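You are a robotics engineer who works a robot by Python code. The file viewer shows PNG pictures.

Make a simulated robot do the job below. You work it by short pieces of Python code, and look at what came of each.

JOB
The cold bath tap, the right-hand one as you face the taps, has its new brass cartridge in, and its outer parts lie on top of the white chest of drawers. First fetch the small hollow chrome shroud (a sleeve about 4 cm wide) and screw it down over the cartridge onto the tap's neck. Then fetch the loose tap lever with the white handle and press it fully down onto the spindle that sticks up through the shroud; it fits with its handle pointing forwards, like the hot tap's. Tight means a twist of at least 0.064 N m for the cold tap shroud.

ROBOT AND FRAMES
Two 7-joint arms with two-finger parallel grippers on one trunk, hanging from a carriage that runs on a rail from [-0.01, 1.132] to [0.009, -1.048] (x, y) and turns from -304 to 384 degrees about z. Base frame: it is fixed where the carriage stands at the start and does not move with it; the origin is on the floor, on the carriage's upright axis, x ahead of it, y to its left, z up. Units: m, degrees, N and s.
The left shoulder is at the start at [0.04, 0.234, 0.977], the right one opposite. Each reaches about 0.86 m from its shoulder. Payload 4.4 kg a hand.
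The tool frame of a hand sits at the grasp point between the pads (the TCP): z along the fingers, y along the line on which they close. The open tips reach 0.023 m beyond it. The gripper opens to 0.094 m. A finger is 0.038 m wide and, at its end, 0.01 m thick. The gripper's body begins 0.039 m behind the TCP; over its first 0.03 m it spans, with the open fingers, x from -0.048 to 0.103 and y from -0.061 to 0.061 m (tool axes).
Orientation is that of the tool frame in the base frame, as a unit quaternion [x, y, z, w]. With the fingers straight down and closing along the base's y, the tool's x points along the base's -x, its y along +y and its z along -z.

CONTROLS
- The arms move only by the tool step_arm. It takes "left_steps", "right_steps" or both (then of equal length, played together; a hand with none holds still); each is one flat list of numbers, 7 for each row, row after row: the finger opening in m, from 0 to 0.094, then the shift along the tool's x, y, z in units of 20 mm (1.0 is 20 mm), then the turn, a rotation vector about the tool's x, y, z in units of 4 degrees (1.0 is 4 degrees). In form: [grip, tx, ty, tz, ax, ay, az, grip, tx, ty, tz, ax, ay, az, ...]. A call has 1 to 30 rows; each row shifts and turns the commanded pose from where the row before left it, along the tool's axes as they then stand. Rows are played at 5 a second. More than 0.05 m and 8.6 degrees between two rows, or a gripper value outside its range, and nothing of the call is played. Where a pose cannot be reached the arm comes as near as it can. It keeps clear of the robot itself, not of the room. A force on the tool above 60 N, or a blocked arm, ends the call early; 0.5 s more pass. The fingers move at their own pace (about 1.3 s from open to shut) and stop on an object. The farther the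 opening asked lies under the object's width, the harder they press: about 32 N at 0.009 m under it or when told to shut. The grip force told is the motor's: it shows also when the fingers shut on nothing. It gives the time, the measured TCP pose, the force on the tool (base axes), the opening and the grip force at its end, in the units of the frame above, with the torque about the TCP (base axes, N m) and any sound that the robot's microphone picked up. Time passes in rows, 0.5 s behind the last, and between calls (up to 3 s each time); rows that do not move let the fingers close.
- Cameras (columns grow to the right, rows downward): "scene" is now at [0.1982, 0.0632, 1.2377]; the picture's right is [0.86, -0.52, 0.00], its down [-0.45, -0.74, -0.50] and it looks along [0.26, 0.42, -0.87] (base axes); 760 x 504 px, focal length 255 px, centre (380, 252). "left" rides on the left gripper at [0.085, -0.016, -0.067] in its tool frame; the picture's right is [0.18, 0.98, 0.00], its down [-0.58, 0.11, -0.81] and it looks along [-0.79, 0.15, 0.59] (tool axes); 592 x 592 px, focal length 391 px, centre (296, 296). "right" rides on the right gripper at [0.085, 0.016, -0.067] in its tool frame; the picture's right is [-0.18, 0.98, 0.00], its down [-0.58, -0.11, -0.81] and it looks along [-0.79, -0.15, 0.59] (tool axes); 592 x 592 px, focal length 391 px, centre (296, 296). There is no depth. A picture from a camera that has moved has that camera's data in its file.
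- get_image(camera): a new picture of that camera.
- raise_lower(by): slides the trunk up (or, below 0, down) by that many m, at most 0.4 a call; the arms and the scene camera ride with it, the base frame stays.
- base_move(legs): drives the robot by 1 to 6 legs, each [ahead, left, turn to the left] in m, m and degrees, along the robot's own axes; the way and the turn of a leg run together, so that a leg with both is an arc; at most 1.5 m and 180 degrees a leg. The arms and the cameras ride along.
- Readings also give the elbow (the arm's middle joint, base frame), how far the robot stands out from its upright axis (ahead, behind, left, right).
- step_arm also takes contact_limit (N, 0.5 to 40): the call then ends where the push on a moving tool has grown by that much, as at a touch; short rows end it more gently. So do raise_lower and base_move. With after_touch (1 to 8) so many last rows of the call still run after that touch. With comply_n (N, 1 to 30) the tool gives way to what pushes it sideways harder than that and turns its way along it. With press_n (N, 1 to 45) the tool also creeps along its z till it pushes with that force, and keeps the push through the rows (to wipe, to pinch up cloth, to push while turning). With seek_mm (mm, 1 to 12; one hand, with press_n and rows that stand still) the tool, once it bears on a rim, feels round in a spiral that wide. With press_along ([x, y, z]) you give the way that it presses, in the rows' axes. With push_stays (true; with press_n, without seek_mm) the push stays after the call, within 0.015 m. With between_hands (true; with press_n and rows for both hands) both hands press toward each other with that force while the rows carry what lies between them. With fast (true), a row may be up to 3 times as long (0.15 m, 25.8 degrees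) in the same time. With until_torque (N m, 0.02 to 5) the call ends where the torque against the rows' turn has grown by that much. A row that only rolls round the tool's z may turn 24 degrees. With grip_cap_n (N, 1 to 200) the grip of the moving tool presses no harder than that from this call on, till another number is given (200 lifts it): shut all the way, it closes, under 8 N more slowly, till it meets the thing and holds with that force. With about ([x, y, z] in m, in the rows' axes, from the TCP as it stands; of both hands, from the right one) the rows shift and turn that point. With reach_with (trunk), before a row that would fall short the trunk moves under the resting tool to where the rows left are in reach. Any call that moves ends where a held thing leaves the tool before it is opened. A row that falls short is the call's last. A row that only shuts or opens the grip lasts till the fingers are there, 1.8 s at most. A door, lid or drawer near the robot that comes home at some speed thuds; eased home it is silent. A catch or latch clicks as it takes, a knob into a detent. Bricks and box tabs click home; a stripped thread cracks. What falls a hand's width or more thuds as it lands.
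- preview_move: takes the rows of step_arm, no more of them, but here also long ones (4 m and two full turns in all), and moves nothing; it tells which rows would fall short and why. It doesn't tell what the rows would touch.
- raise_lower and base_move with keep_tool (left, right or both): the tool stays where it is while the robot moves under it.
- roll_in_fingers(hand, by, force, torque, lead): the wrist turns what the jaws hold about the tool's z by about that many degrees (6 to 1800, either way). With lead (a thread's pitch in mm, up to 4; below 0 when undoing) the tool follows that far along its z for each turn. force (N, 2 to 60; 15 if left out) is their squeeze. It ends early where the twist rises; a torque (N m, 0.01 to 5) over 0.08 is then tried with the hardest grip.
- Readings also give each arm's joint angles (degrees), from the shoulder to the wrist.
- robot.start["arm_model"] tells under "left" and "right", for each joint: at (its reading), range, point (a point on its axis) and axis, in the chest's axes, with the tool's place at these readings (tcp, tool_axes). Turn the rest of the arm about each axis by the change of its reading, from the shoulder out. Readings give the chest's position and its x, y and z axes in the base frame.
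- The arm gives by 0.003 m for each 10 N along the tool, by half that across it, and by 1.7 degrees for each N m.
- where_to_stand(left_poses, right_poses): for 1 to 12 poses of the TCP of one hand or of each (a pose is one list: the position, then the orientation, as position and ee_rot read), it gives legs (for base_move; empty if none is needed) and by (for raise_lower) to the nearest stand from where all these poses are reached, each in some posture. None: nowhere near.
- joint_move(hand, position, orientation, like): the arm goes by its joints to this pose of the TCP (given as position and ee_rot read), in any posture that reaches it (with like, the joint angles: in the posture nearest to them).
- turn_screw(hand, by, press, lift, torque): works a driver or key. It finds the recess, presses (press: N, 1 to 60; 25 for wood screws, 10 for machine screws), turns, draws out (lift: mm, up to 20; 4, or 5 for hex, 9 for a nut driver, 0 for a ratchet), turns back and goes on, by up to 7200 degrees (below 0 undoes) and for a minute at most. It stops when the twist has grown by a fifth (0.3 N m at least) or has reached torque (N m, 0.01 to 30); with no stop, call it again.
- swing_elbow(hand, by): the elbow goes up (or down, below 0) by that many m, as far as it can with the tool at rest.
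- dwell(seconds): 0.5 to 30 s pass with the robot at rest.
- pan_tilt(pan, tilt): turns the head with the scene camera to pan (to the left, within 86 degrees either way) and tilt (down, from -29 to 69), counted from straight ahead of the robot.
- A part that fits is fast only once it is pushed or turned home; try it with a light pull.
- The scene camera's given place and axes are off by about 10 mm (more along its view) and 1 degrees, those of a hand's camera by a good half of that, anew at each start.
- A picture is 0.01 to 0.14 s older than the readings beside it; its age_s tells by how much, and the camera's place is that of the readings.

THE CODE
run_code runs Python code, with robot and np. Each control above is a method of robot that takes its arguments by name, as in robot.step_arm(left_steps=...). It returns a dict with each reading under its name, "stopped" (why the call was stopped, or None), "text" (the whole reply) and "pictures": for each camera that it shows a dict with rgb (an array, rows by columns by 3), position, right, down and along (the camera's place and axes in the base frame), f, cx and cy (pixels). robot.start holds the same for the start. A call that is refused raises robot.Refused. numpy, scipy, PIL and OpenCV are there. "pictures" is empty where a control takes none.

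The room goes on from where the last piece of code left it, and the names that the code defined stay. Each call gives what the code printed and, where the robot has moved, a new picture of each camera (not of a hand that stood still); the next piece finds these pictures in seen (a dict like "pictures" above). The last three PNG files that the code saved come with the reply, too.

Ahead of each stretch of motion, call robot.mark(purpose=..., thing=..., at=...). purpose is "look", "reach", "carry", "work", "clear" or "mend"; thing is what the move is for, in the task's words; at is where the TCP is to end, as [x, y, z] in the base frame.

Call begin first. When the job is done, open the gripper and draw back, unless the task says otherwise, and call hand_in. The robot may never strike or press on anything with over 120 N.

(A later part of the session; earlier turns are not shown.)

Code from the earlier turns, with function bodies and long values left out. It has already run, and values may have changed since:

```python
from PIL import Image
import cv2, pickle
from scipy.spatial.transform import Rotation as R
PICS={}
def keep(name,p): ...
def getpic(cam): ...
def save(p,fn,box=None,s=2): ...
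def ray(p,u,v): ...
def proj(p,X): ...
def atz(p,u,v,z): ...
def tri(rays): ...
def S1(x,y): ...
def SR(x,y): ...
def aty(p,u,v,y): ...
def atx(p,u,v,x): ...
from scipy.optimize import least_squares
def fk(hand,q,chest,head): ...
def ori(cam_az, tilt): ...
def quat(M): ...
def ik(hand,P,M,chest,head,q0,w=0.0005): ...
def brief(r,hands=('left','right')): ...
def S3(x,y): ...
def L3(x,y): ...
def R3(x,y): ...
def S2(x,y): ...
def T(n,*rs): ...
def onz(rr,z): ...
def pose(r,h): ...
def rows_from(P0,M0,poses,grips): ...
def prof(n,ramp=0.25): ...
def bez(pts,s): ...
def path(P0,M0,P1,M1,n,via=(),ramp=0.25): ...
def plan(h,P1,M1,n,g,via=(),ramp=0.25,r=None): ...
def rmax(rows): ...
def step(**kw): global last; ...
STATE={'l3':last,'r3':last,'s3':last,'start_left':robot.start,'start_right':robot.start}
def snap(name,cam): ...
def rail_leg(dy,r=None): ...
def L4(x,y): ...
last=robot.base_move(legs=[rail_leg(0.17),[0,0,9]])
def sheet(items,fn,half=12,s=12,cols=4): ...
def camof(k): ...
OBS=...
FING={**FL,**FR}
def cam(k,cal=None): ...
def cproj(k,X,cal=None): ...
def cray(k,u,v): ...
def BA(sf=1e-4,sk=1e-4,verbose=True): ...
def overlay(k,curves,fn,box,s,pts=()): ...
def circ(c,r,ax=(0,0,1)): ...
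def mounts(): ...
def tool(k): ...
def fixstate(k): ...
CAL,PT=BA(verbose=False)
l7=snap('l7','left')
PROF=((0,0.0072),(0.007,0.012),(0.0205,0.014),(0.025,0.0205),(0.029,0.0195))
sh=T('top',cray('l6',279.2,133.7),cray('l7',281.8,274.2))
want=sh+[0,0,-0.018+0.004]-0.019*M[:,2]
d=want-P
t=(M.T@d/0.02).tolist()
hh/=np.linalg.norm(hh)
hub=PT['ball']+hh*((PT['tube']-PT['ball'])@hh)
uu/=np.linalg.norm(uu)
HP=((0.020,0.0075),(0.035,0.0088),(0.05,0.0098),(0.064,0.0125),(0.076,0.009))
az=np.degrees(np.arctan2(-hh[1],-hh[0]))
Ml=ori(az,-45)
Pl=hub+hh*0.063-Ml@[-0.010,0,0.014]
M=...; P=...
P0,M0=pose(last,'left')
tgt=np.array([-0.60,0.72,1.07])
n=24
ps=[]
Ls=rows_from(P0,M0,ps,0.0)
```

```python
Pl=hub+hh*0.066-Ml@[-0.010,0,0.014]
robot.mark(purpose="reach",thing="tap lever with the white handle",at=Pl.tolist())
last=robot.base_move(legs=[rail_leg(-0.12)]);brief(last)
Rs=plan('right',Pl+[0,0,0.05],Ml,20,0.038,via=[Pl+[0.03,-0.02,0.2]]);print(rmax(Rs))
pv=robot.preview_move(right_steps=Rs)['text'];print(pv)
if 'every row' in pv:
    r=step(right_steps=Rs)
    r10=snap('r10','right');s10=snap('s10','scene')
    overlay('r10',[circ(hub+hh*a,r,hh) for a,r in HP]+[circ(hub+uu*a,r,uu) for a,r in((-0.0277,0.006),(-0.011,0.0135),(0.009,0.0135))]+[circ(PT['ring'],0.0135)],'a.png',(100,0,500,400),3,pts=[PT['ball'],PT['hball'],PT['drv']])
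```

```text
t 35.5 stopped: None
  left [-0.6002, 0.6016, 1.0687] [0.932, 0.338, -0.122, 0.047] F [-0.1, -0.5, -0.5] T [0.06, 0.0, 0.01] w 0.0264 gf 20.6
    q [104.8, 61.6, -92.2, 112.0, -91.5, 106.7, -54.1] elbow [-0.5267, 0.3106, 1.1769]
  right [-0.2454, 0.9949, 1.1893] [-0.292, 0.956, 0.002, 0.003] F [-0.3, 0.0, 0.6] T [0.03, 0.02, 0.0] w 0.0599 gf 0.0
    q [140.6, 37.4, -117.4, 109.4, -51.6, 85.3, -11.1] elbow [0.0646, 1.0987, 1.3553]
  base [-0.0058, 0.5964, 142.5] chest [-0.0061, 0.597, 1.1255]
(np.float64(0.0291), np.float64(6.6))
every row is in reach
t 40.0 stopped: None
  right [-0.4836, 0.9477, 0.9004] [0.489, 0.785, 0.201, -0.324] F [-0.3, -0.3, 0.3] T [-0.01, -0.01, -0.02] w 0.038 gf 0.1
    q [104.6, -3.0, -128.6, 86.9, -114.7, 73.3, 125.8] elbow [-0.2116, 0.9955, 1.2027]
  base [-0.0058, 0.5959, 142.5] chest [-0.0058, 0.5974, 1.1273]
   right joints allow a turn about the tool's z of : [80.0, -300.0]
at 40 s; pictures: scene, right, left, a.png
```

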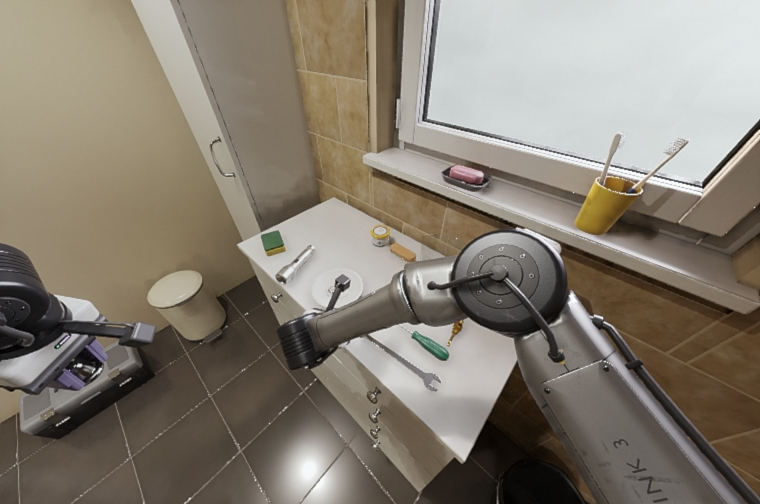

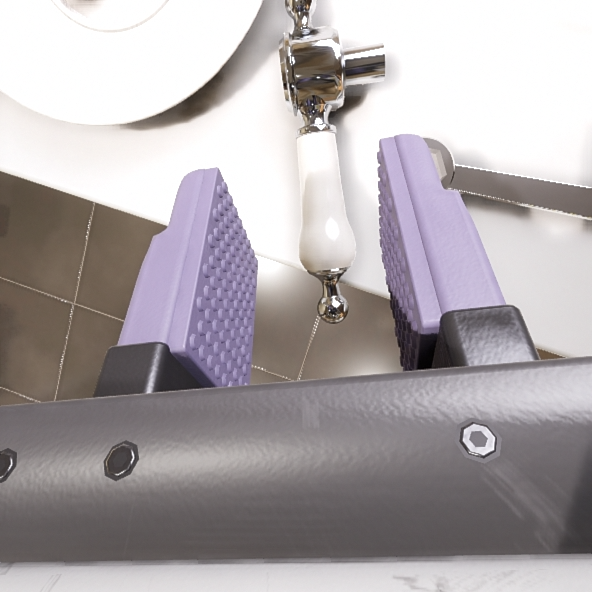

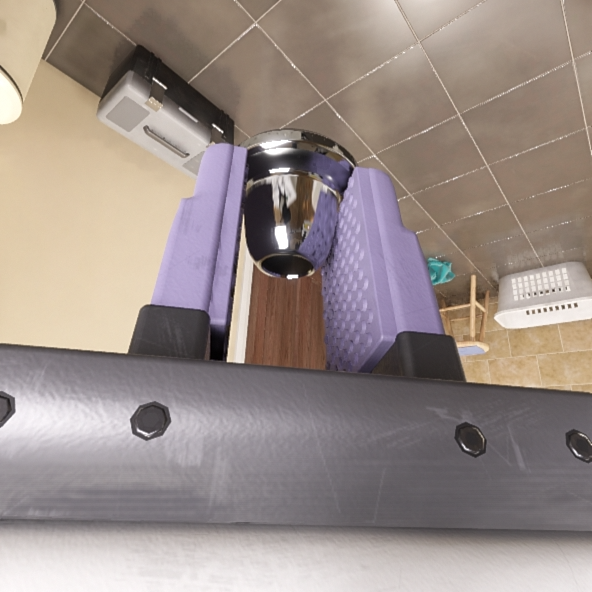

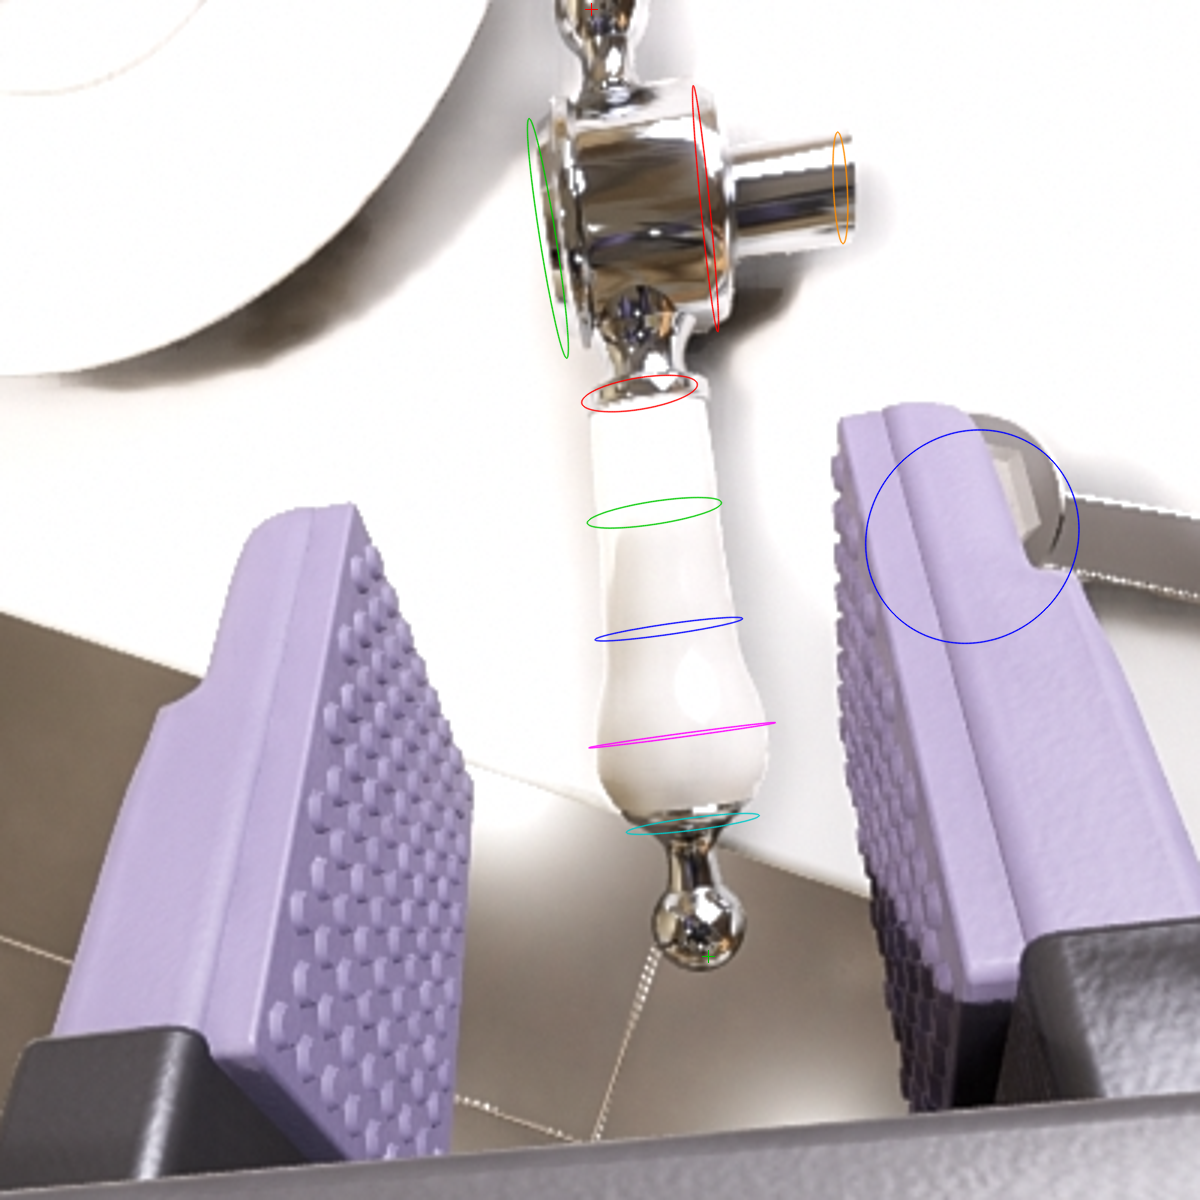

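```python
OBS['hball']['r10']=(333.3,309);OBS['ball']['r10']=(301,2);OBS['tube']['r10']=(384,63)
OBS['tube']['l4']=(255.5,130.5);OBS['shtop']['l7']=(281.8,274.2)
FING['r10']=(0.038,[(217.5,167.3),(258,261),(379.8,139),(381,246)]);fixstate('r10')
DP={}
def cam(k,cal=None):
    p=PICS[k];c=(cal or CAL)[camof(k)]
    A=np.column_stack([p['right'],p['down'],p['along']])
    return np.array(p['position'])+A@c[:3]+(cal or CAL).get(k,0),A@R.from_rotvec(c[3:6]).as_matrix(),p['f']*(1+c[6]),p['cx'],p['cy'],c[7]
def BA(verbose=True,sp=0.0009):
    names=list(OBS);X0=[tri([cray(k,*uv) for k,uv in OBS[n].items()])[0] for n in names]
    ks=sorted({k for n in names for k in OBS[n]});nk=3*len(ks)
    x0=np.r_[CAL['scene'],CAL['left'],CAL['right'],[0.019,0.0005,0.023],np.zeros(nk),np.ravel(X0)]
    def un(x): return {'scene':x[:8],'left':x[8:16],'right':x[16:24],**dict(zip(ks,x[27:27+nk].reshape(-1,3)))},x[24:27],dict(zip(names,x[27+nk:].reshape(-1,3)))
    def f(x):
        cal,g,X=un(x);res=[]
        for k in ks:
            ns=[n for n in names if k in OBS[n]]
            e=(cproj(k,np.array([X[n] for n in ns]),cal)-np.array([OBS[n][k] for n in ns]))/(0.6 if camof(k)=='scene' else 0.9)
            res+=list((e/(1+(e**2).sum(1,keepdims=True)/6)**0.25).ravel())+list(cal[k]/sp)
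        for k,(w,l) in FING.items():
            P,M=tool(k);P=P+cal.get(k,0)
            Q=np.array([[sx*g[0],sy*(w/2+g[1]),g[2]] for sx,sy in ((1,-1),(-1,-1),(1,1),(-1,1))])
            res+=list(((cproj(k,P+Q@M.T,cal)-l)/np.array([[.7,.7],[.7,2],[.7,.7],[.7,2]])).ravel())
        for c,s in(('scene',1),('left',.6),('right',.6)):
            res+=list(cal[c]/np.array([.008*s,.008*s,.014*s,.015*s,.015*s,.015*s,1e-4,1e-4]))
        res+=list((g-[0.019,0.0005,0.023])/[0.001,0.0006,0.0007])
        res+=[(X[a][2]-X['BL'][2])/0.001 for a in('FL','BR','FR')]
        return np.array(res)
    s=least_squares(f,x0,x_scale=0.01,max_nfev=25);cal,g,X=un(s.x)
    print('cost',s.cost,'finger',g)
    for c in('scene','left','right'): print(c,cal[c][:3],np.degrees(cal[c][3:6]))
    for n in (names if verbose is True else verbose or []): print(n,X[n],{k:(cproj(k,X[n],cal)-uv).round(1).tolist() for k,uv in OBS[n].items()})
    return cal,X
CAL,PT=BA(['ball','hball','tube','ring','shtop','FR'])
hh=PT['hball']-PT['ball'];hh/=np.linalg.norm(hh)
hub=PT['ball']+hh*((PT['tube']-PT['ball'])@hh);uu=hub-PT['tube'];print(hub,hh,uu,np.linalg.norm(uu));uu/=np.linalg.norm(uu)
az=np.degrees(np.arctan2(-hh[1],-hh[0]));print(az,CAL['r10'],tool('r10')[0]+CAL['r10'],last['right_position'])
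b=T('bulge',cray('r10',327.5,248),(hub,hh));print((b-hub)@hh,'ring',(PT['ring']-hub)@hh,(PT['ring']-hub)@uu)
print('dia',np.linalg.norm(onz(cray('r10',299,252),b[2])-onz(cray('r10',356,245),b[2])))
```

```text
cost 30.176764001287072 finger [0.0185 0.0009 0.023 ]
scene [ 0.0056 -0.0014  0.005 ] [-0.3779 -0.3183 -0.4314]
left [0.0012 0.0032 0.0082] [ 0.2092  0.3975 -0.0917]
right [-0.0041  0.0029  0.0128] [ 0.1024 -0.0147  0.3817]
ball [-0.5232  1.0342  0.8356] {'l3': [-0.1, 0.1], 'l4': [-0.5, 0.1], 'l5': [0.2, -0.2], 's3': [-0.2, 0.6], 'r10': [-0.2, -0.2]}
hball [-0.4742  0.928   0.8305] {'l4': [0.3, 0.1], 's3': [0.5, -0.4], 's2': [0.0, 0.7], 'r10': [0.2, 0.1]}
tube [-0.4871  1.0232  0.8336] {'l3': [0.1, 0.2], 'l4': [-0.8, 0.3], 's3': [-0.0, 0.4], 'r10': [-0.2, 0.2]}
ring [-0.4577  0.9905  0.8287] {'l4': [-0.0, -0.0], 's3': [-0.2, -0.1], 's6': [0.1, 0.1]}
shtop [-0.5107  1.1565  0.8485] {'l4': [0.4, 0.0], 'l6': [-0.3, -0.0], 'r3': [0.1, -0.3], 's3': [0.2, -0.2], 'l7': [0.1, 0.0]}
FR [-0.1411  0.9456  0.8149] {'s3': [0.0, 0.2], 's2': [-0.4, -0.2], 'start_scene': [-0.1, -0.5]}
[-0.5127  1.0114  0.8345] [ 0.4181 -0.9073 -0.0437] [-0.0256 -0.0118  0.0009] 0.0282316863411228
114.74042663078296 [-0.0005 -0.0002  0.0001] [-0.4844  0.9481  0.8993] [-0.4836, 0.9477, 0.9004]
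bulge [-0.485   0.9516  0.8316] [0.0001 0.0001]
0.0658877853005761 ring 0.042206376729508964 -0.041252623087236824
dia 0.023660044620012463
at 40 s; pictures: none, as the robot has not moved
```

```python
Ml=ori(az,-45)
corner=hub+hh*0.039;corner[2]=0.8195+0.0035
Pl=corner-Ml@[-0.019,0,0.023]+uu*0.0007;print(Pl)
robot.mark(purpose="reach",thing="tap lever with the white handle",at=Pl.tolist())
off=np.array(last['right_position'])-(tool('r10')[0]+CAL['r10'])
r=step(right_steps=plan('right',Pl+off+[0,0,0.012],Ml,7,0.029,via=[Pl+[0,0,0.035]]))
r11=snap('r11','right')
HP=((0.020,0.0072),(0.035,0.008),(0.05,0.009),(0.066,0.0118),(0.075,0.008))
overlay('r11',[circ(hub+hh*a,r,hh) for a,r in HP]+[circ(hub+uu*a,r,uu) for a,r in((-0.0282,0.006),(-0.011,0.0135),(0.006,0.0135))]+[circ(PT['ring'],0.0135)],'a.png',(130,0,530,400),3,pts=[PT['ball'],PT['hball'],PT['drv']])
print(tool('r11')[0])
```

```text
[-0.4958  0.9731  0.8527]
t 41.6 stopped: None
  right [-0.4934, 0.9742, 0.8668] [0.5, 0.777, 0.207, -0.322] F [-0.1, 0.2, 0.2] T [-0.04, 0.03, -0.01] w 0.0291 gf 0.1
    q [98.6, -1.6, -127.8, 81.2, -119.0, 73.3, 123.7] elbow [-0.2097, 1.0064, 1.1612]
  base [-0.0058, 0.5959, 142.5] chest [-0.006, 0.5976, 1.125]
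   right joints allow a turn about the tool's z of : [80.0, -300.0]
[-0.4944  0.9753  0.8659]
at 42 s; pictures: scene, right, a.png
```

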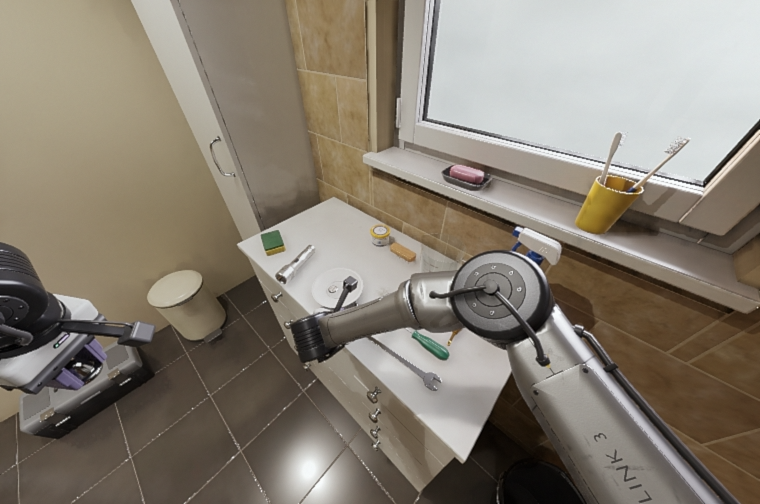

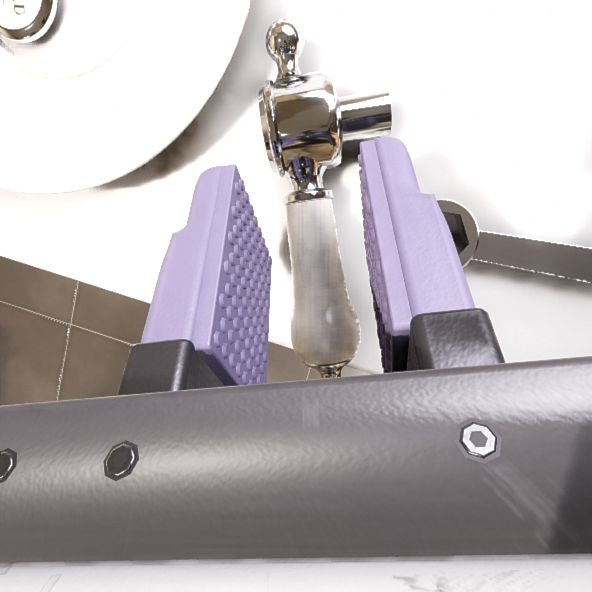

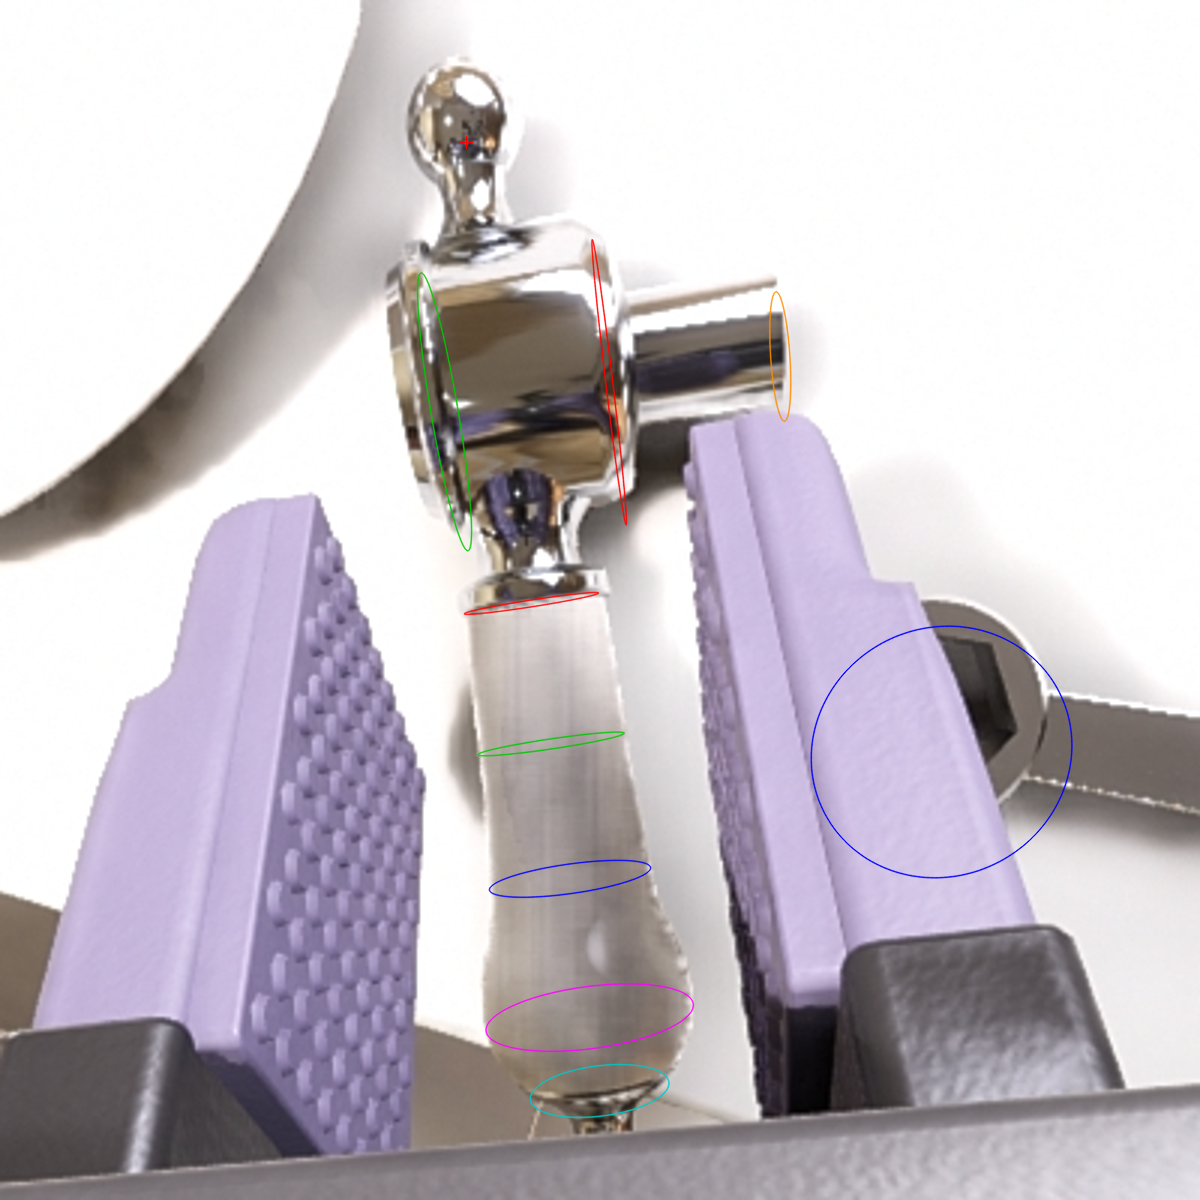

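```python
OBS['ball']['r11']=(284,40);OBS['tube']['r11']=(390,114);OBS['ring']['r11']=(437,242);OBS['ring']['r10']=(420,173);OBS['ball'].pop('r10')
CAL,PT=BA(['ball','hball','tube','ring'])
hh=PT['hball']-PT['ball'];hh/=np.linalg.norm(hh)
hub=PT['ball']+hh*((PT['tube']-PT['ball'])@hh);uu=hub-PT['tube'];print(hub,hh,uu,np.linalg.norm(uu));uu/=np.linalg.norm(uu)
print('ring',(PT['ring']-hub)@hh,(PT['ring']-hub)@uu)
P,M=tool('r11');P=P+CAL['r11']
corner=hub+hh*0.040;corner[2]-=0.0108
Pl=corner-M@[-0.019,0,0.023]+uu*0.001;d=Pl-P;print(Pl,d)
assert np.linalg.norm(d)<0.018
P0,M0=pose(last,'right')
r=step(right_steps=plan('right',P0+d,None,4,0.029),contact_limit=4)
r12=snap('r12','right')
if r['stopped'] is None:
    r=step(right_steps=[0,0,0.05,0,0,0,0]+[0]*14)
    r13=snap('r13','right')
```

```text
cost 31.973856772192914 finger [0.0185 0.0009 0.0228]
scene [ 0.0057 -0.0016  0.0049] [-0.3517 -0.3231 -0.4395]
left [0.0012 0.0033 0.0081] [ 0.1579  0.3891 -0.0942]
right [-0.0041  0.003   0.0127] [ 0.0407 -0.0149  0.376 ]
ball [-0.5239  1.035   0.8352] {'l3': [0.0, 0.5], 'l4': [-0.7, 0.2], 'l5': [-0.1, 0.0], 's3': [-0.2, 0.6], 'r11': [-0.1, 0.2]}
hball [-0.4743  0.9281  0.8307] {'l4': [0.0, 0.1], 's3': [0.4, -0.3], 's2': [0.0, 0.8], 'r10': [-0.0, 0.2]}
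tube [-0.4871  1.0234  0.8338] {'l3': [-0.1, -0.1], 'l4': [-1.0, 0.3], 's3': [-0.0, 0.4], 'r10': [-0.3, -0.0], 'r11': [-0.1, 0.1]}
ring [-0.4595  0.9918  0.826 ] {'l4': [1.0, -0.3], 's3': [-0.2, -0.1], 's6': [0.2, -0.1], 'r11': [0.3, -0.0], 'r10': [0.1, -0.2]}
[-0.5129  1.0114  0.8342] [ 0.4202 -0.9066 -0.0379] [-0.0258 -0.012   0.0004] 0.028436506400267993
ring 0.04056152537512902 -0.04028781306336113
[-0.4958  0.9722  0.8516] [-0.0018 -0.0022 -0.0141]
t 43.1 stopped: None
  right [-0.4966, 0.9724, 0.8532] [0.5, 0.777, 0.207, -0.322] F [-0.1, -0.3, 1.1] T [-0.02, 0.01, 0.01] w 0.0291 gf 0.1
    q [94.7, -1.0, -125.1, 79.2, -122.6, 75.1, 122.5] elbow [-0.2105, 1.0101, 1.1414]
  base [-0.0058, 0.5959, 142.5] chest [-0.0062, 0.5979, 1.1274]
   right joints allow a turn about the tool's z of : [80.0, -300.0]
t 43.7 stopped: None
  right [-0.4957, 0.9729, 0.8542] [0.5, 0.777, 0.207, -0.322] F [-0.2, 0.2, 0.3] T [0.0, -0.01, 0.0] w 0.0172 gf 31.6
    q [94.9, -0.8, -125.0, 79.5, -122.6, 75.2, 122.5] elbow [-0.2092, 1.0118, 1.1429]
  base [-0.0058, 0.5959, 142.5] chest [-0.0063, 0.5979, 1.1274]
   left_mean force : [0.09, -0.4, -0.09]
   right_mean force : [0.37, -0.21, -0.35]
   right joints allow a turn about the tool's z of : [80.0, -300.0]
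at 44 s; pictures: scene, right
```

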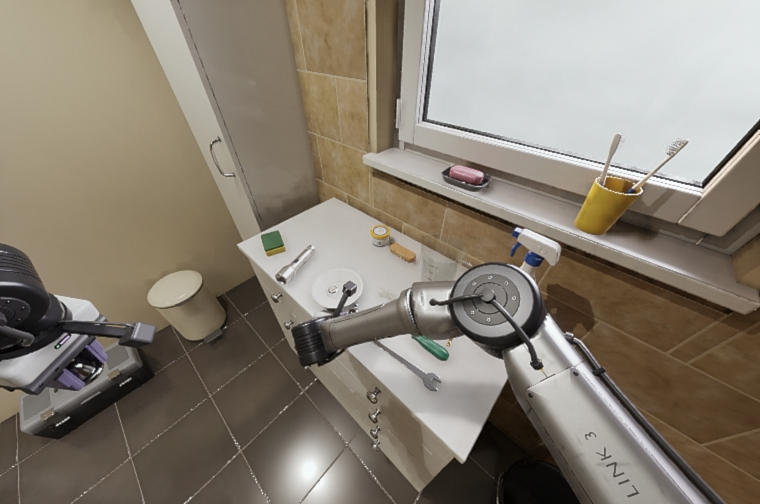

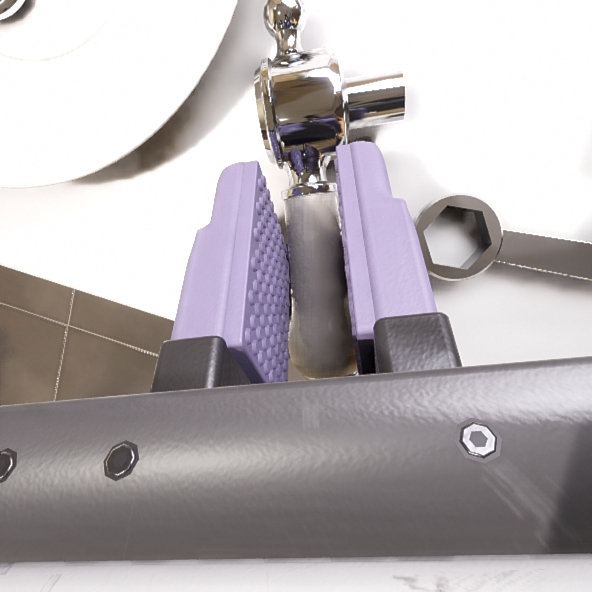

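```python
robot.mark(purpose="carry",thing="tap lever with the white handle",at=[0.65,-0.36,0.74])
P0,M0=pose(last,'right')
r=step(right_steps=plan('right',P0+[0.005,-0.005,0.04],None,5,0.0))
r14=snap('r14','right')
sp=PT['spindle tip'];print(sp,PT['brass flange'],PT['hot cap'],PT['cradle R front'],PT['cradle R back'])
W=T('wall',cray('s1',322.5,202),cray('start_right',405,220))
def onx(rr,x): o,d=rr;return o+d*(x-o[0])/d[0]
print('screen',onx(cray('s1',560,190),W[0]),onx(cray('s1',660,20),W[0]),'shelf',onx(cray('s1',417,169),W[0]),onz(cray('s1',443,188),onx(cray('s1',417,169),W[0])[2]))
mid=(PT['cradle R front']+PT['cradle L back'])/2
CR=[]
for k in('cradle R front','cradle R back','cradle L front','cradle L back'):
    e=PT[k];b=np.array([mid[0],e[1],e[2]-0.03])
    CR+=[bez([e,e-[0,0,0.03],b],s) for s in np.linspace(0,1,6)]+[bez([b,b-[0,0,0.02],mid-[0,0,0.05]],s) for s in np.linspace(0,1,6)]
CR=np.array(CR)
def clear(h,q,c,hd):
    P,M,pts,axs=fk(h,q,c,hd);d=CR-pts[5];a=np.abs(d@axs[5]);rr=np.sqrt((d**2).sum(1)-a**2)
    w=np.hypot(np.maximum(a-0.048,0),np.maximum(rr-0.038,0)).min()
    f=pts[3]-pts[5];t=np.clip(d@f/(f@f),0,1);fo=(np.linalg.norm(d-t[:,None]*f,axis=1)-0.042).min()
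    l=(CR-P)@M;bx=np.linalg.norm(np.maximum(np.abs(l-[0,0,-0.068])-[0.03,0.061,0.03],0),axis=1).min()
    return np.array([w,fo,bx])-0.004
for y,hd in((-0.5,-15),(-0.58,-20),(-0.62,-15)):
  for cz in(1.125,1.05):
    q=last['left_joint angles']
    for a in(290,245,200):
        M=ori(a,15);P=np.array([sp[0],sp[1],0.70])-0.019*M[:,2]
        q,e1,e2=ik('left',P,M,[0.005,y,cz],hd,q);print(y,hd,cz,a,q.round(0),round(e1,4),clear('left',q,[0.005,y,cz],hd))
```

```text
t 45.3 stopped: None
  right [-0.4901, 0.9676, 0.8932] [0.5, 0.777, 0.207, -0.322] F [-0.4, 0.6, -1.5] T [-0.03, 0.03, 0.0] w 0.0172 gf 32.1
    q [98.8, 0.7, -122.6, 83.7, -120.3, 77.9, 121.6] elbow [-0.2027, 1.0189, 1.171]
  base [-0.0058, 0.5959, 142.5] chest [-0.0062, 0.5978, 1.1274]
   right joints allow a turn about the tool's z of : [80.0, -300.0]
[ 0.6944 -0.3423  0.7318] [ 0.6903 -0.3406  0.6839] [ 0.6912 -0.1631  0.7486] [ 0.704  -0.294   0.9033] [ 0.739  -0.2928  0.9059]
wall [ 0.7951 -0.1967  0.8799] [0.0012 0.0012]
screen [ 0.7951 -1.4495  0.5378] [ 0.7951 -1.4648  1.1968] shelf [ 0.7951 -0.4905  0.8978] [ 0.676  -0.49    0.8978]
-0.5 -15 1.125 290 [  71.   27.  -98.   49. -100.   79.  -30.] 0.0 [0.0273 0.029  0.0549]
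-0.5 -15 1.125 245 [  73.   33. -103.   63. -108.   70.  -62.] 0.0 [0.0319 0.0422 0.0699]
-0.5 -15 1.125 200 [  75.   39. -107.   72. -111.   57. -101.] 0.0 [0.0293 0.0389 0.0568]
-0.5 -15 1.05 290 [ 77.  33. -97.  60. -99.  86. -26.] 0.0 [0.0277 0.0241 0.0549]
-0.5 -15 1.05 245 [  80.   37. -102.   72. -106.   77.  -61.] 0.0 [0.0317 0.0397 0.0699]
-0.5 -15 1.05 200 [  81.   43. -104.   80. -109.   65. -100.] 0.0 [0.0292 0.0385 0.0568]
-0.58 -20 1.125 290 [ 70.  45. -99.  60. -99.  76. -31.] 0.0 [0.0273 0.0305 0.0549]
-0.58 -20 1.125 245 [  72.   49. -104.   71. -108.   66.  -64.] 0.0 [0.0324 0.0442 0.0699]
-0.58 -20 1.125 200 [  73.   55. -107.   78. -111.   53. -104.] 0.0 [0.0308 0.0396 0.0568]
-0.58 -20 1.05 290 [ 77.  50. -99.  69. -99.  83. -28.] 0.0 [0.0273 0.027  0.0549]
-0.58 -20 1.05 245 [  79.   54. -103.   79. -107.   74.  -64.] 0.0 [0.0323 0.0425 0.0699]
-0.58 -20 1.05 200 [  80.   59. -105.   86. -109.   62. -105.] 0.0 [0.0311 0.0396 0.0568]
-0.62 -15 1.125 290 [  70.   40.  -99.   52. -100.   76.  -38.] 0.0 [0.0277 0.0369 0.0549]
-0.62 -15 1.125 245 [  72.   45. -103.   66. -107.   66.  -71.] 0.0 [0.0351 0.0476 0.0699]
-0.62 -15 1.125 200 [  73.   51. -105.   72. -108.   53. -112.] 0.0 [0.0329 0.0401 0.0568]
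-0.62 -15 1.05 290 [ 77.  45. -98.  63. -99.  83. -34.] 0.0 [0.0272 0.0331 0.0549]
-0.62 -15 1.05 245 [  79.   50. -102.   74. -106.   73.  -70.] 0.0 [0.0346 0.0462 0.0699]
-0.62 -15 1.05 200 [  80.   55. -104.   81. -107.   61. -112.] 0.0 [0.0329 0.0401 0.0568]
at 45 s; pictures: scene, right
```

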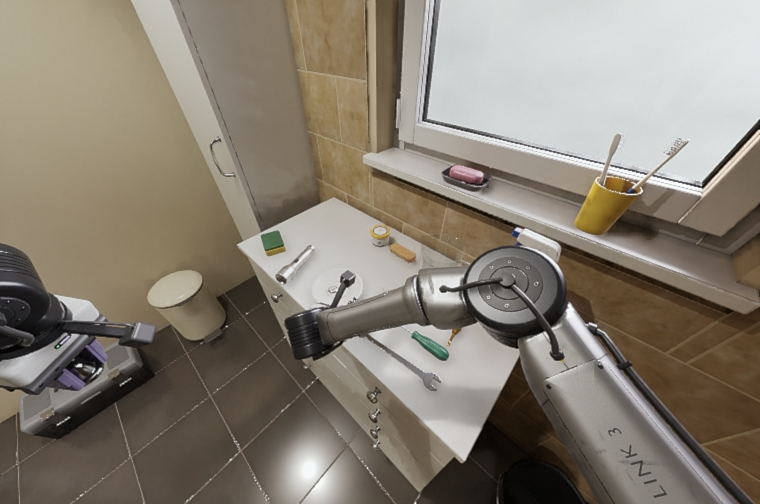

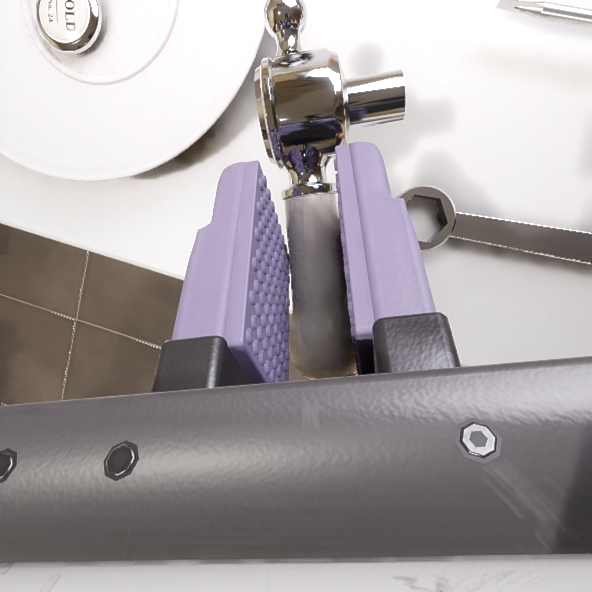

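```python
def Rz(a): return R.from_euler('z',a,degrees=True).as_matrix()
c45=np.sqrt(.5)
Mtap=np.column_stack([[c45,-c45,0],[0,0,-1],[c45,c45,0]])
hd=last['robot x, y, heading'][2]
Mc=Rz(hd+8)@Mtap;Pc=np.array([-0.006,0.597,0])+Rz(hd)@[0.49,-0.10,1.03]
P0,M0=pose(last,'right')
Rs=plan('right',Pc,Mc,16,0.0,via=[P0+[0.03,-0.02,0.1]]);print(Pc,rmax(Rs))
pv=robot.preview_move(right_steps=Rs)['text'];print(pv)
assert 'every row' in pv
r=step(right_steps=Rs)
r15=snap('r15','right')
assert r['stopped'] is None and r['right_gripper_width']>0.012
robot.mark(purpose="carry",thing="chrome shroud",at=[0.693,-0.345,0.72])
last=robot.base_move(legs=[rail_leg(-0.35),[0,0,-8-hd]]);brief(last)
assert last['stopped'] is None
last=robot.base_move(legs=[rail_leg(-0.55-last['robot x, y, heading'][1])]);brief(last)
robot.mark(purpose="look",thing="cold bath tap",at=last['left_position'])
last=robot.pan_tilt(pan=25,tilt=50)
s16=snap('s16','scene');l16=snap('l16','left');r16=snap('r16','right')
```

```text
[-0.3339  0.9746  1.03  ] (np.float64(0.0187), np.float64(7.46))
every row is in reach
t 49.0 stopped: None
  right [-0.3333, 0.9757, 1.0296] [0.426, 0.565, -0.562, -0.429] F [-0.3, -0.3, -1.8] T [0.0, -0.03, 0.0] w 0.0172 gf 32.0
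    q [49.9, 52.4, -59.8, 128.0, -161.8, 18.0, 139.6] elbow [0.1164, 1.1517, 0.9793]
  base [-0.0058, 0.5959, 142.5] chest [-0.0058, 0.5979, 1.1246]
   right joints allow a turn about the tool's z of : [110.0, -310.0]
t 57.3 stopped: None
  left [0.521, 0.5331, 1.0675] [-0.56, 0.818, 0.076, 0.107] F [0.4, 0.0, -0.7] T [0.03, -0.01, -0.03] w 0.0267 gf 20.3
    q [105.8, 61.6, -93.4, 111.9, -91.2, 106.3, -54.1] elbow [0.3176, 0.7552, 1.1782]
  right [0.4663, 0.0755, 1.0303] [0.653, -0.273, 0.275, -0.65] F [-0.5, -0.2, -1.3] T [-0.03, 0.01, -0.01] w 0.0172 gf 31.6
    q [50.1, 52.2, -59.9, 127.9, -161.7, 18.1, 139.6] elbow [0.1574, -0.2964, 0.976]
  base [-0.002, 0.2532, -8.3] chest [-0.0029, 0.2504, 1.1259]
t 61.8 stopped: None
  left [0.524, -0.2364, 1.0683] [-0.565, 0.814, 0.077, 0.107] F [0.1, -0.2, -0.8] T [0.0, 0.0, 0.02] w 0.0263 gf 21.1
    q [105.8, 61.6, -93.4, 111.9, -91.2, 106.3, -54.1] elbow [0.3157, -0.0179, 1.1813]
  right [0.4765, -0.6928, 1.0292] [0.655, -0.268, 0.27, -0.653] F [-0.3, 0.4, -1.2] T [-0.04, -0.01, -0.02] w 0.0172 gf 32.4
    q [50.0, 52.2, -59.9, 127.9, -161.7, 18.1, 139.6] elbow [0.1754, -1.0686, 0.9773]
  base [0.0048, -0.5256, -8.1] chest [0.0036, -0.5267, 1.1255]
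at 63 s; pictures: scene, right, left
```

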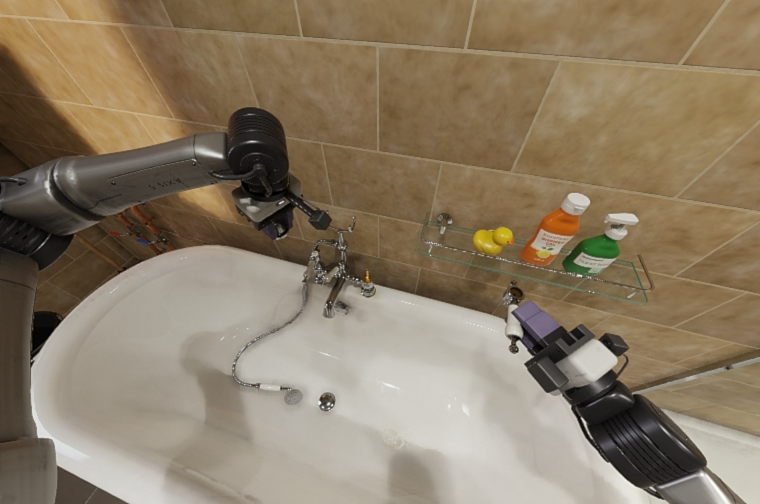

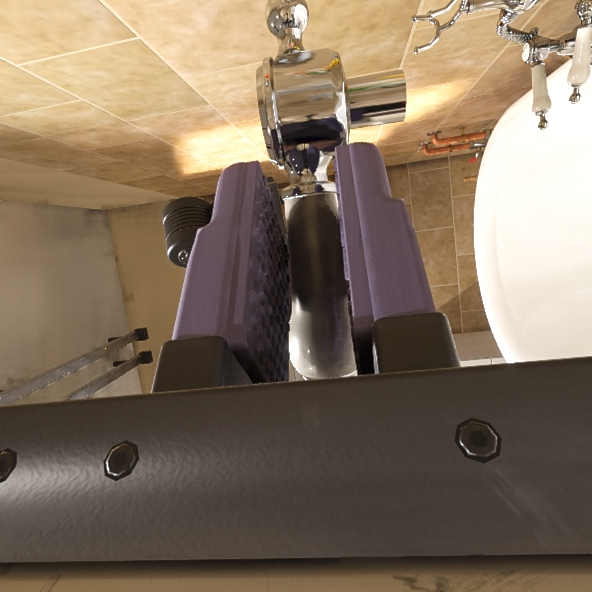

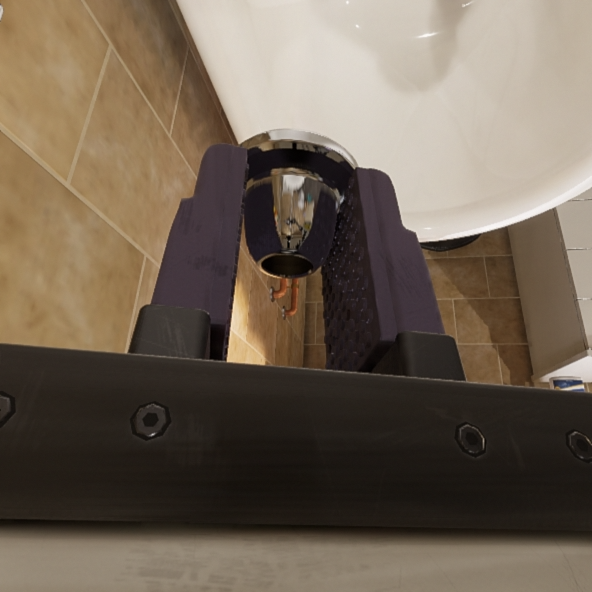

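```python
T('tip',cray('s16',367,271.5),cray('s1',390,247.9),cray('start_right',258,86.4))
T('shelf corner',cray('s16',420,249),cray('s1',443,188))
T('shelf boss',cray('s16',445,220),cray('s1',431,160))
robot.mark(purpose="carry",thing="chrome shroud",at=[0.695,-0.347,0.72])
last=robot.raise_lower(by=-0.12);brief(last)
r17=snap('r17','right');l17=snap('l17','left');s17=snap('s17','scene')
P0,M0=pose(last,'left')
Ls=plan('left',[0.665,-0.36,0.82],ori(257,15),12,0.0,via=[[0.60,-0.34,0.87]]);print(rmax(Ls))
pv=robot.preview_move(left_steps=Ls)['text'];print(pv);assert 'every row' in pv
r=step(left_steps=Ls)
l18=snap('l18','left');s18=snap('s18','scene')
save(l18,'a.png',(100,0,400,220),4)
```

```text
tip [ 0.6954 -0.3443  0.7262] [0.0037 0.0024 0.002 ]
shelf corner [ 0.6877 -0.499   0.8919] [0.0031 0.0031]
shelf boss [ 0.8006 -0.5437  0.9104] [0.0002 0.0002]
t 65.2 stopped: None
  left [0.5237, -0.2354, 0.9503] [-0.565, 0.814, 0.078, 0.107] F [0.4, 0.1, -0.7] T [0.01, -0.03, -0.02] w 0.0266 gf 20.5
    q [105.8, 61.6, -93.3, 111.9, -91.1, 106.4, -54.1] elbow [0.3151, -0.016, 1.0584]
  right [0.4774, -0.6924, 0.9101] [0.656, -0.267, 0.27, -0.652] F [-0.3, 0.0, -0.6] T [-0.01, -0.01, 0.02] w 0.0172 gf 32.6
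    q [50.4, 52.3, -60.1, 128.0, -161.9, 18.2, 139.9] elbow [0.1724, -1.068, 0.8562]
  base [0.0048, -0.5258, -8.1] chest [0.0044, -0.5267, 1.005]
(np.float64(0.0278), np.float64(0.77))
every row is in reach
t 68.0 stopped: None
  left [0.665, -0.3623, 0.8199] [-0.616, 0.777, 0.081, 0.1] F [-0.3, -0.4, -0.6] T [-0.02, -0.02, 0.02] w 0.0266 gf 20.7
    q [91.0, 33.1, -96.5, 76.6, -99.3, 93.6, -51.7] elbow [0.4303, -0.1691, 1.0065]
  base [0.0048, -0.5258, -8.1] chest [0.0042, -0.5267, 1.0049]
   left joints allow a turn about the tool's z of : [120.0, -220.0]
at 68 s; pictures: scene, right, left, a.png
```

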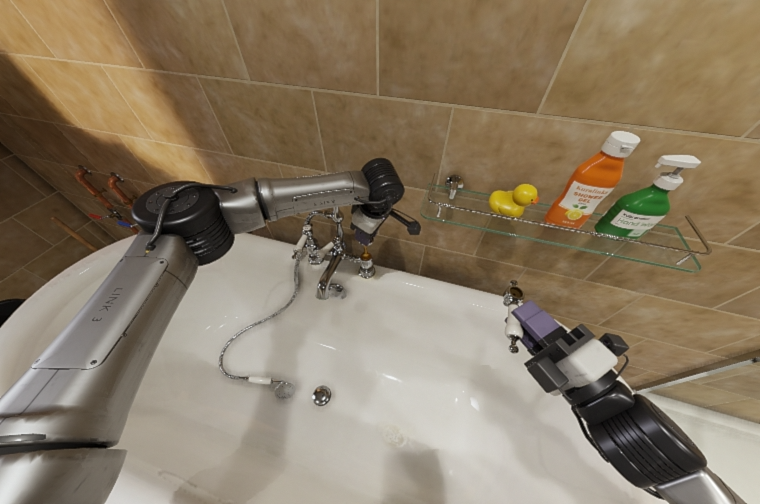

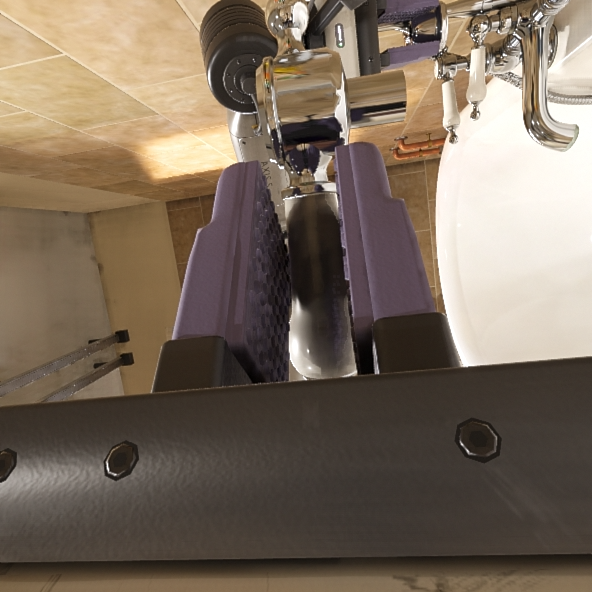

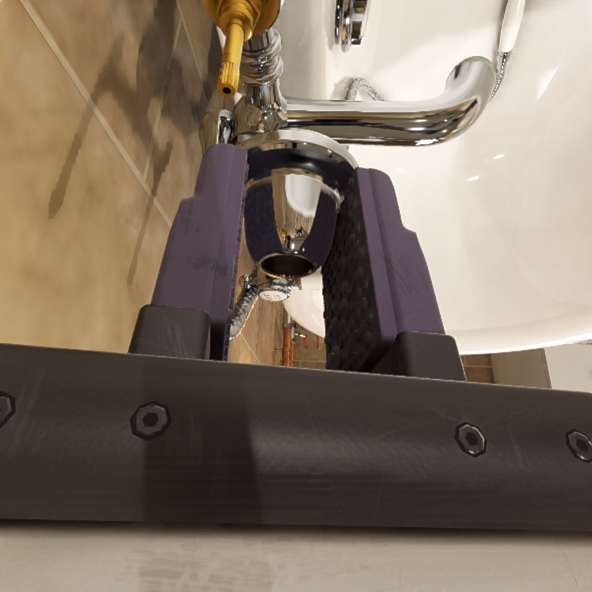

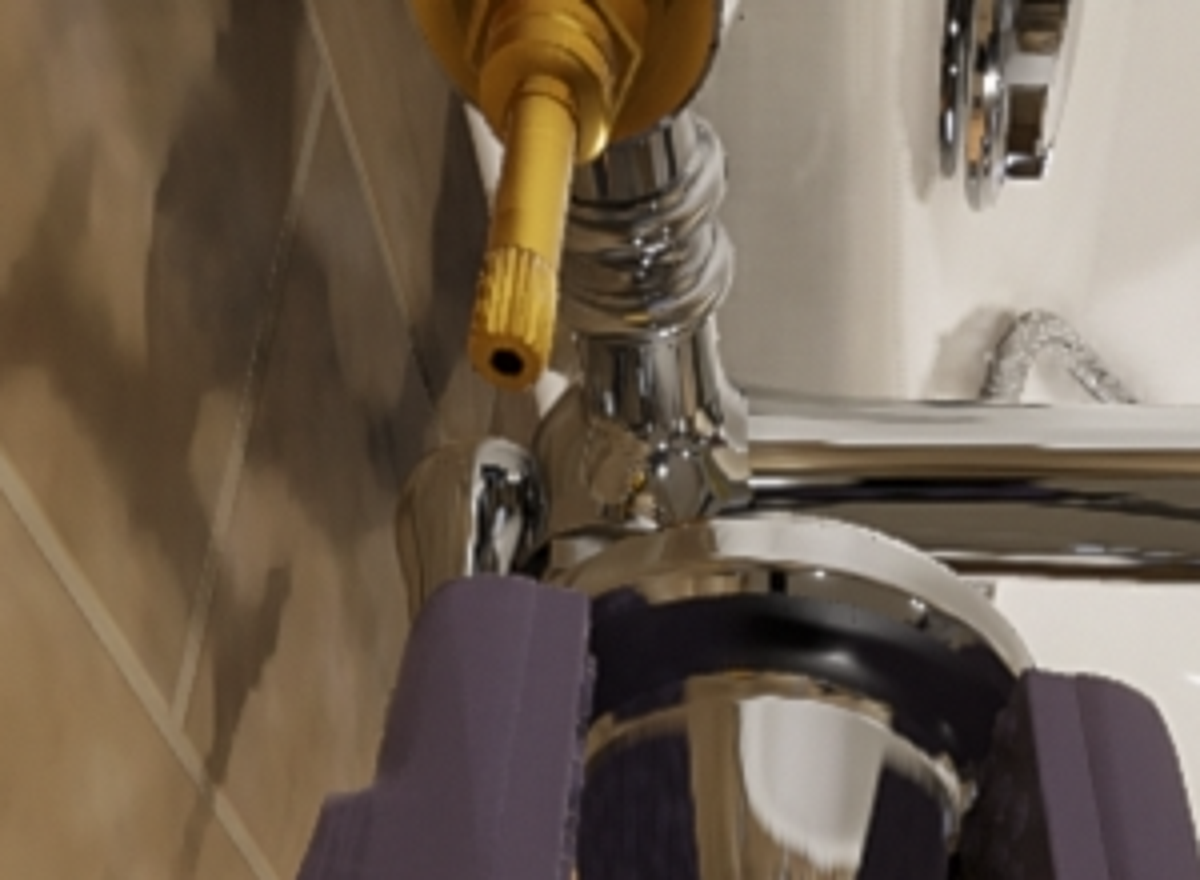

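```python
OBS['spindle tip']['l18']=(226.6,90.4);OBS['hot cap']['l18']=(275,293.5)
OBS['spindle tip']['s16']=(367,271.5)
sheet([(PICS[k],cproj(k,PT[n])) for k in('s16','s17','r16') for n in('spindle tip','hot cap','cradle R front','cradle L front')],'b.png')
def hole(k,seed,th=45):
    im=cv2.resize(PICS[k]['rgb'],None,fx=4,fy=4,interpolation=cv2.INTER_CUBIC).max(2)
    m=cv2.morphologyEx((im<th).astype(np.uint8),cv2.MORPH_OPEN,np.ones((9,9),np.uint8))
    n,lab=cv2.connectedComponents(m);m=(lab==lab[int(seed[1]*4),int(seed[0]*4)]).astype(np.uint8)
    c=max(cv2.findContours(m,cv2.RETR_EXTERNAL,cv2.CHAIN_APPROX_NONE)[0],key=len)
    (x,y),(a,b),t=cv2.fitEllipse(c);return (x+.5)/4,(y+.5)/4,a/4,b/4,t
for k,s in(('l6',(279,134)),('l7',(282,274)),('l8',(287,265)),('l16',(287,265)),('l18',(287,265))): print(k,np.round(hole(k,s),2))
a=Image.fromarray(l7['rgb']).crop((200,110,380,300)).resize((720,760),Image.BICUBIC);b=Image.fromarray(l16['rgb']).crop((200,110,380,300)).resize((720,760),Image.BICUBIC)
Image.fromarray(np.hstack([a,b])).save('a.png')
```

```text
l6 [278.96 133.52  23.12  33.12  98.76]
l7 [267.87 244.47  50.37  87.11 149.83]
l8 [286.81 265.85  20.25  49.26  93.85]
l16 [323.93 250.3   95.23 249.54 157.01]
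l18 [330.36 258.87 103.98 252.18 154.16]
at 68 s; pictures: b.png, a.png
```

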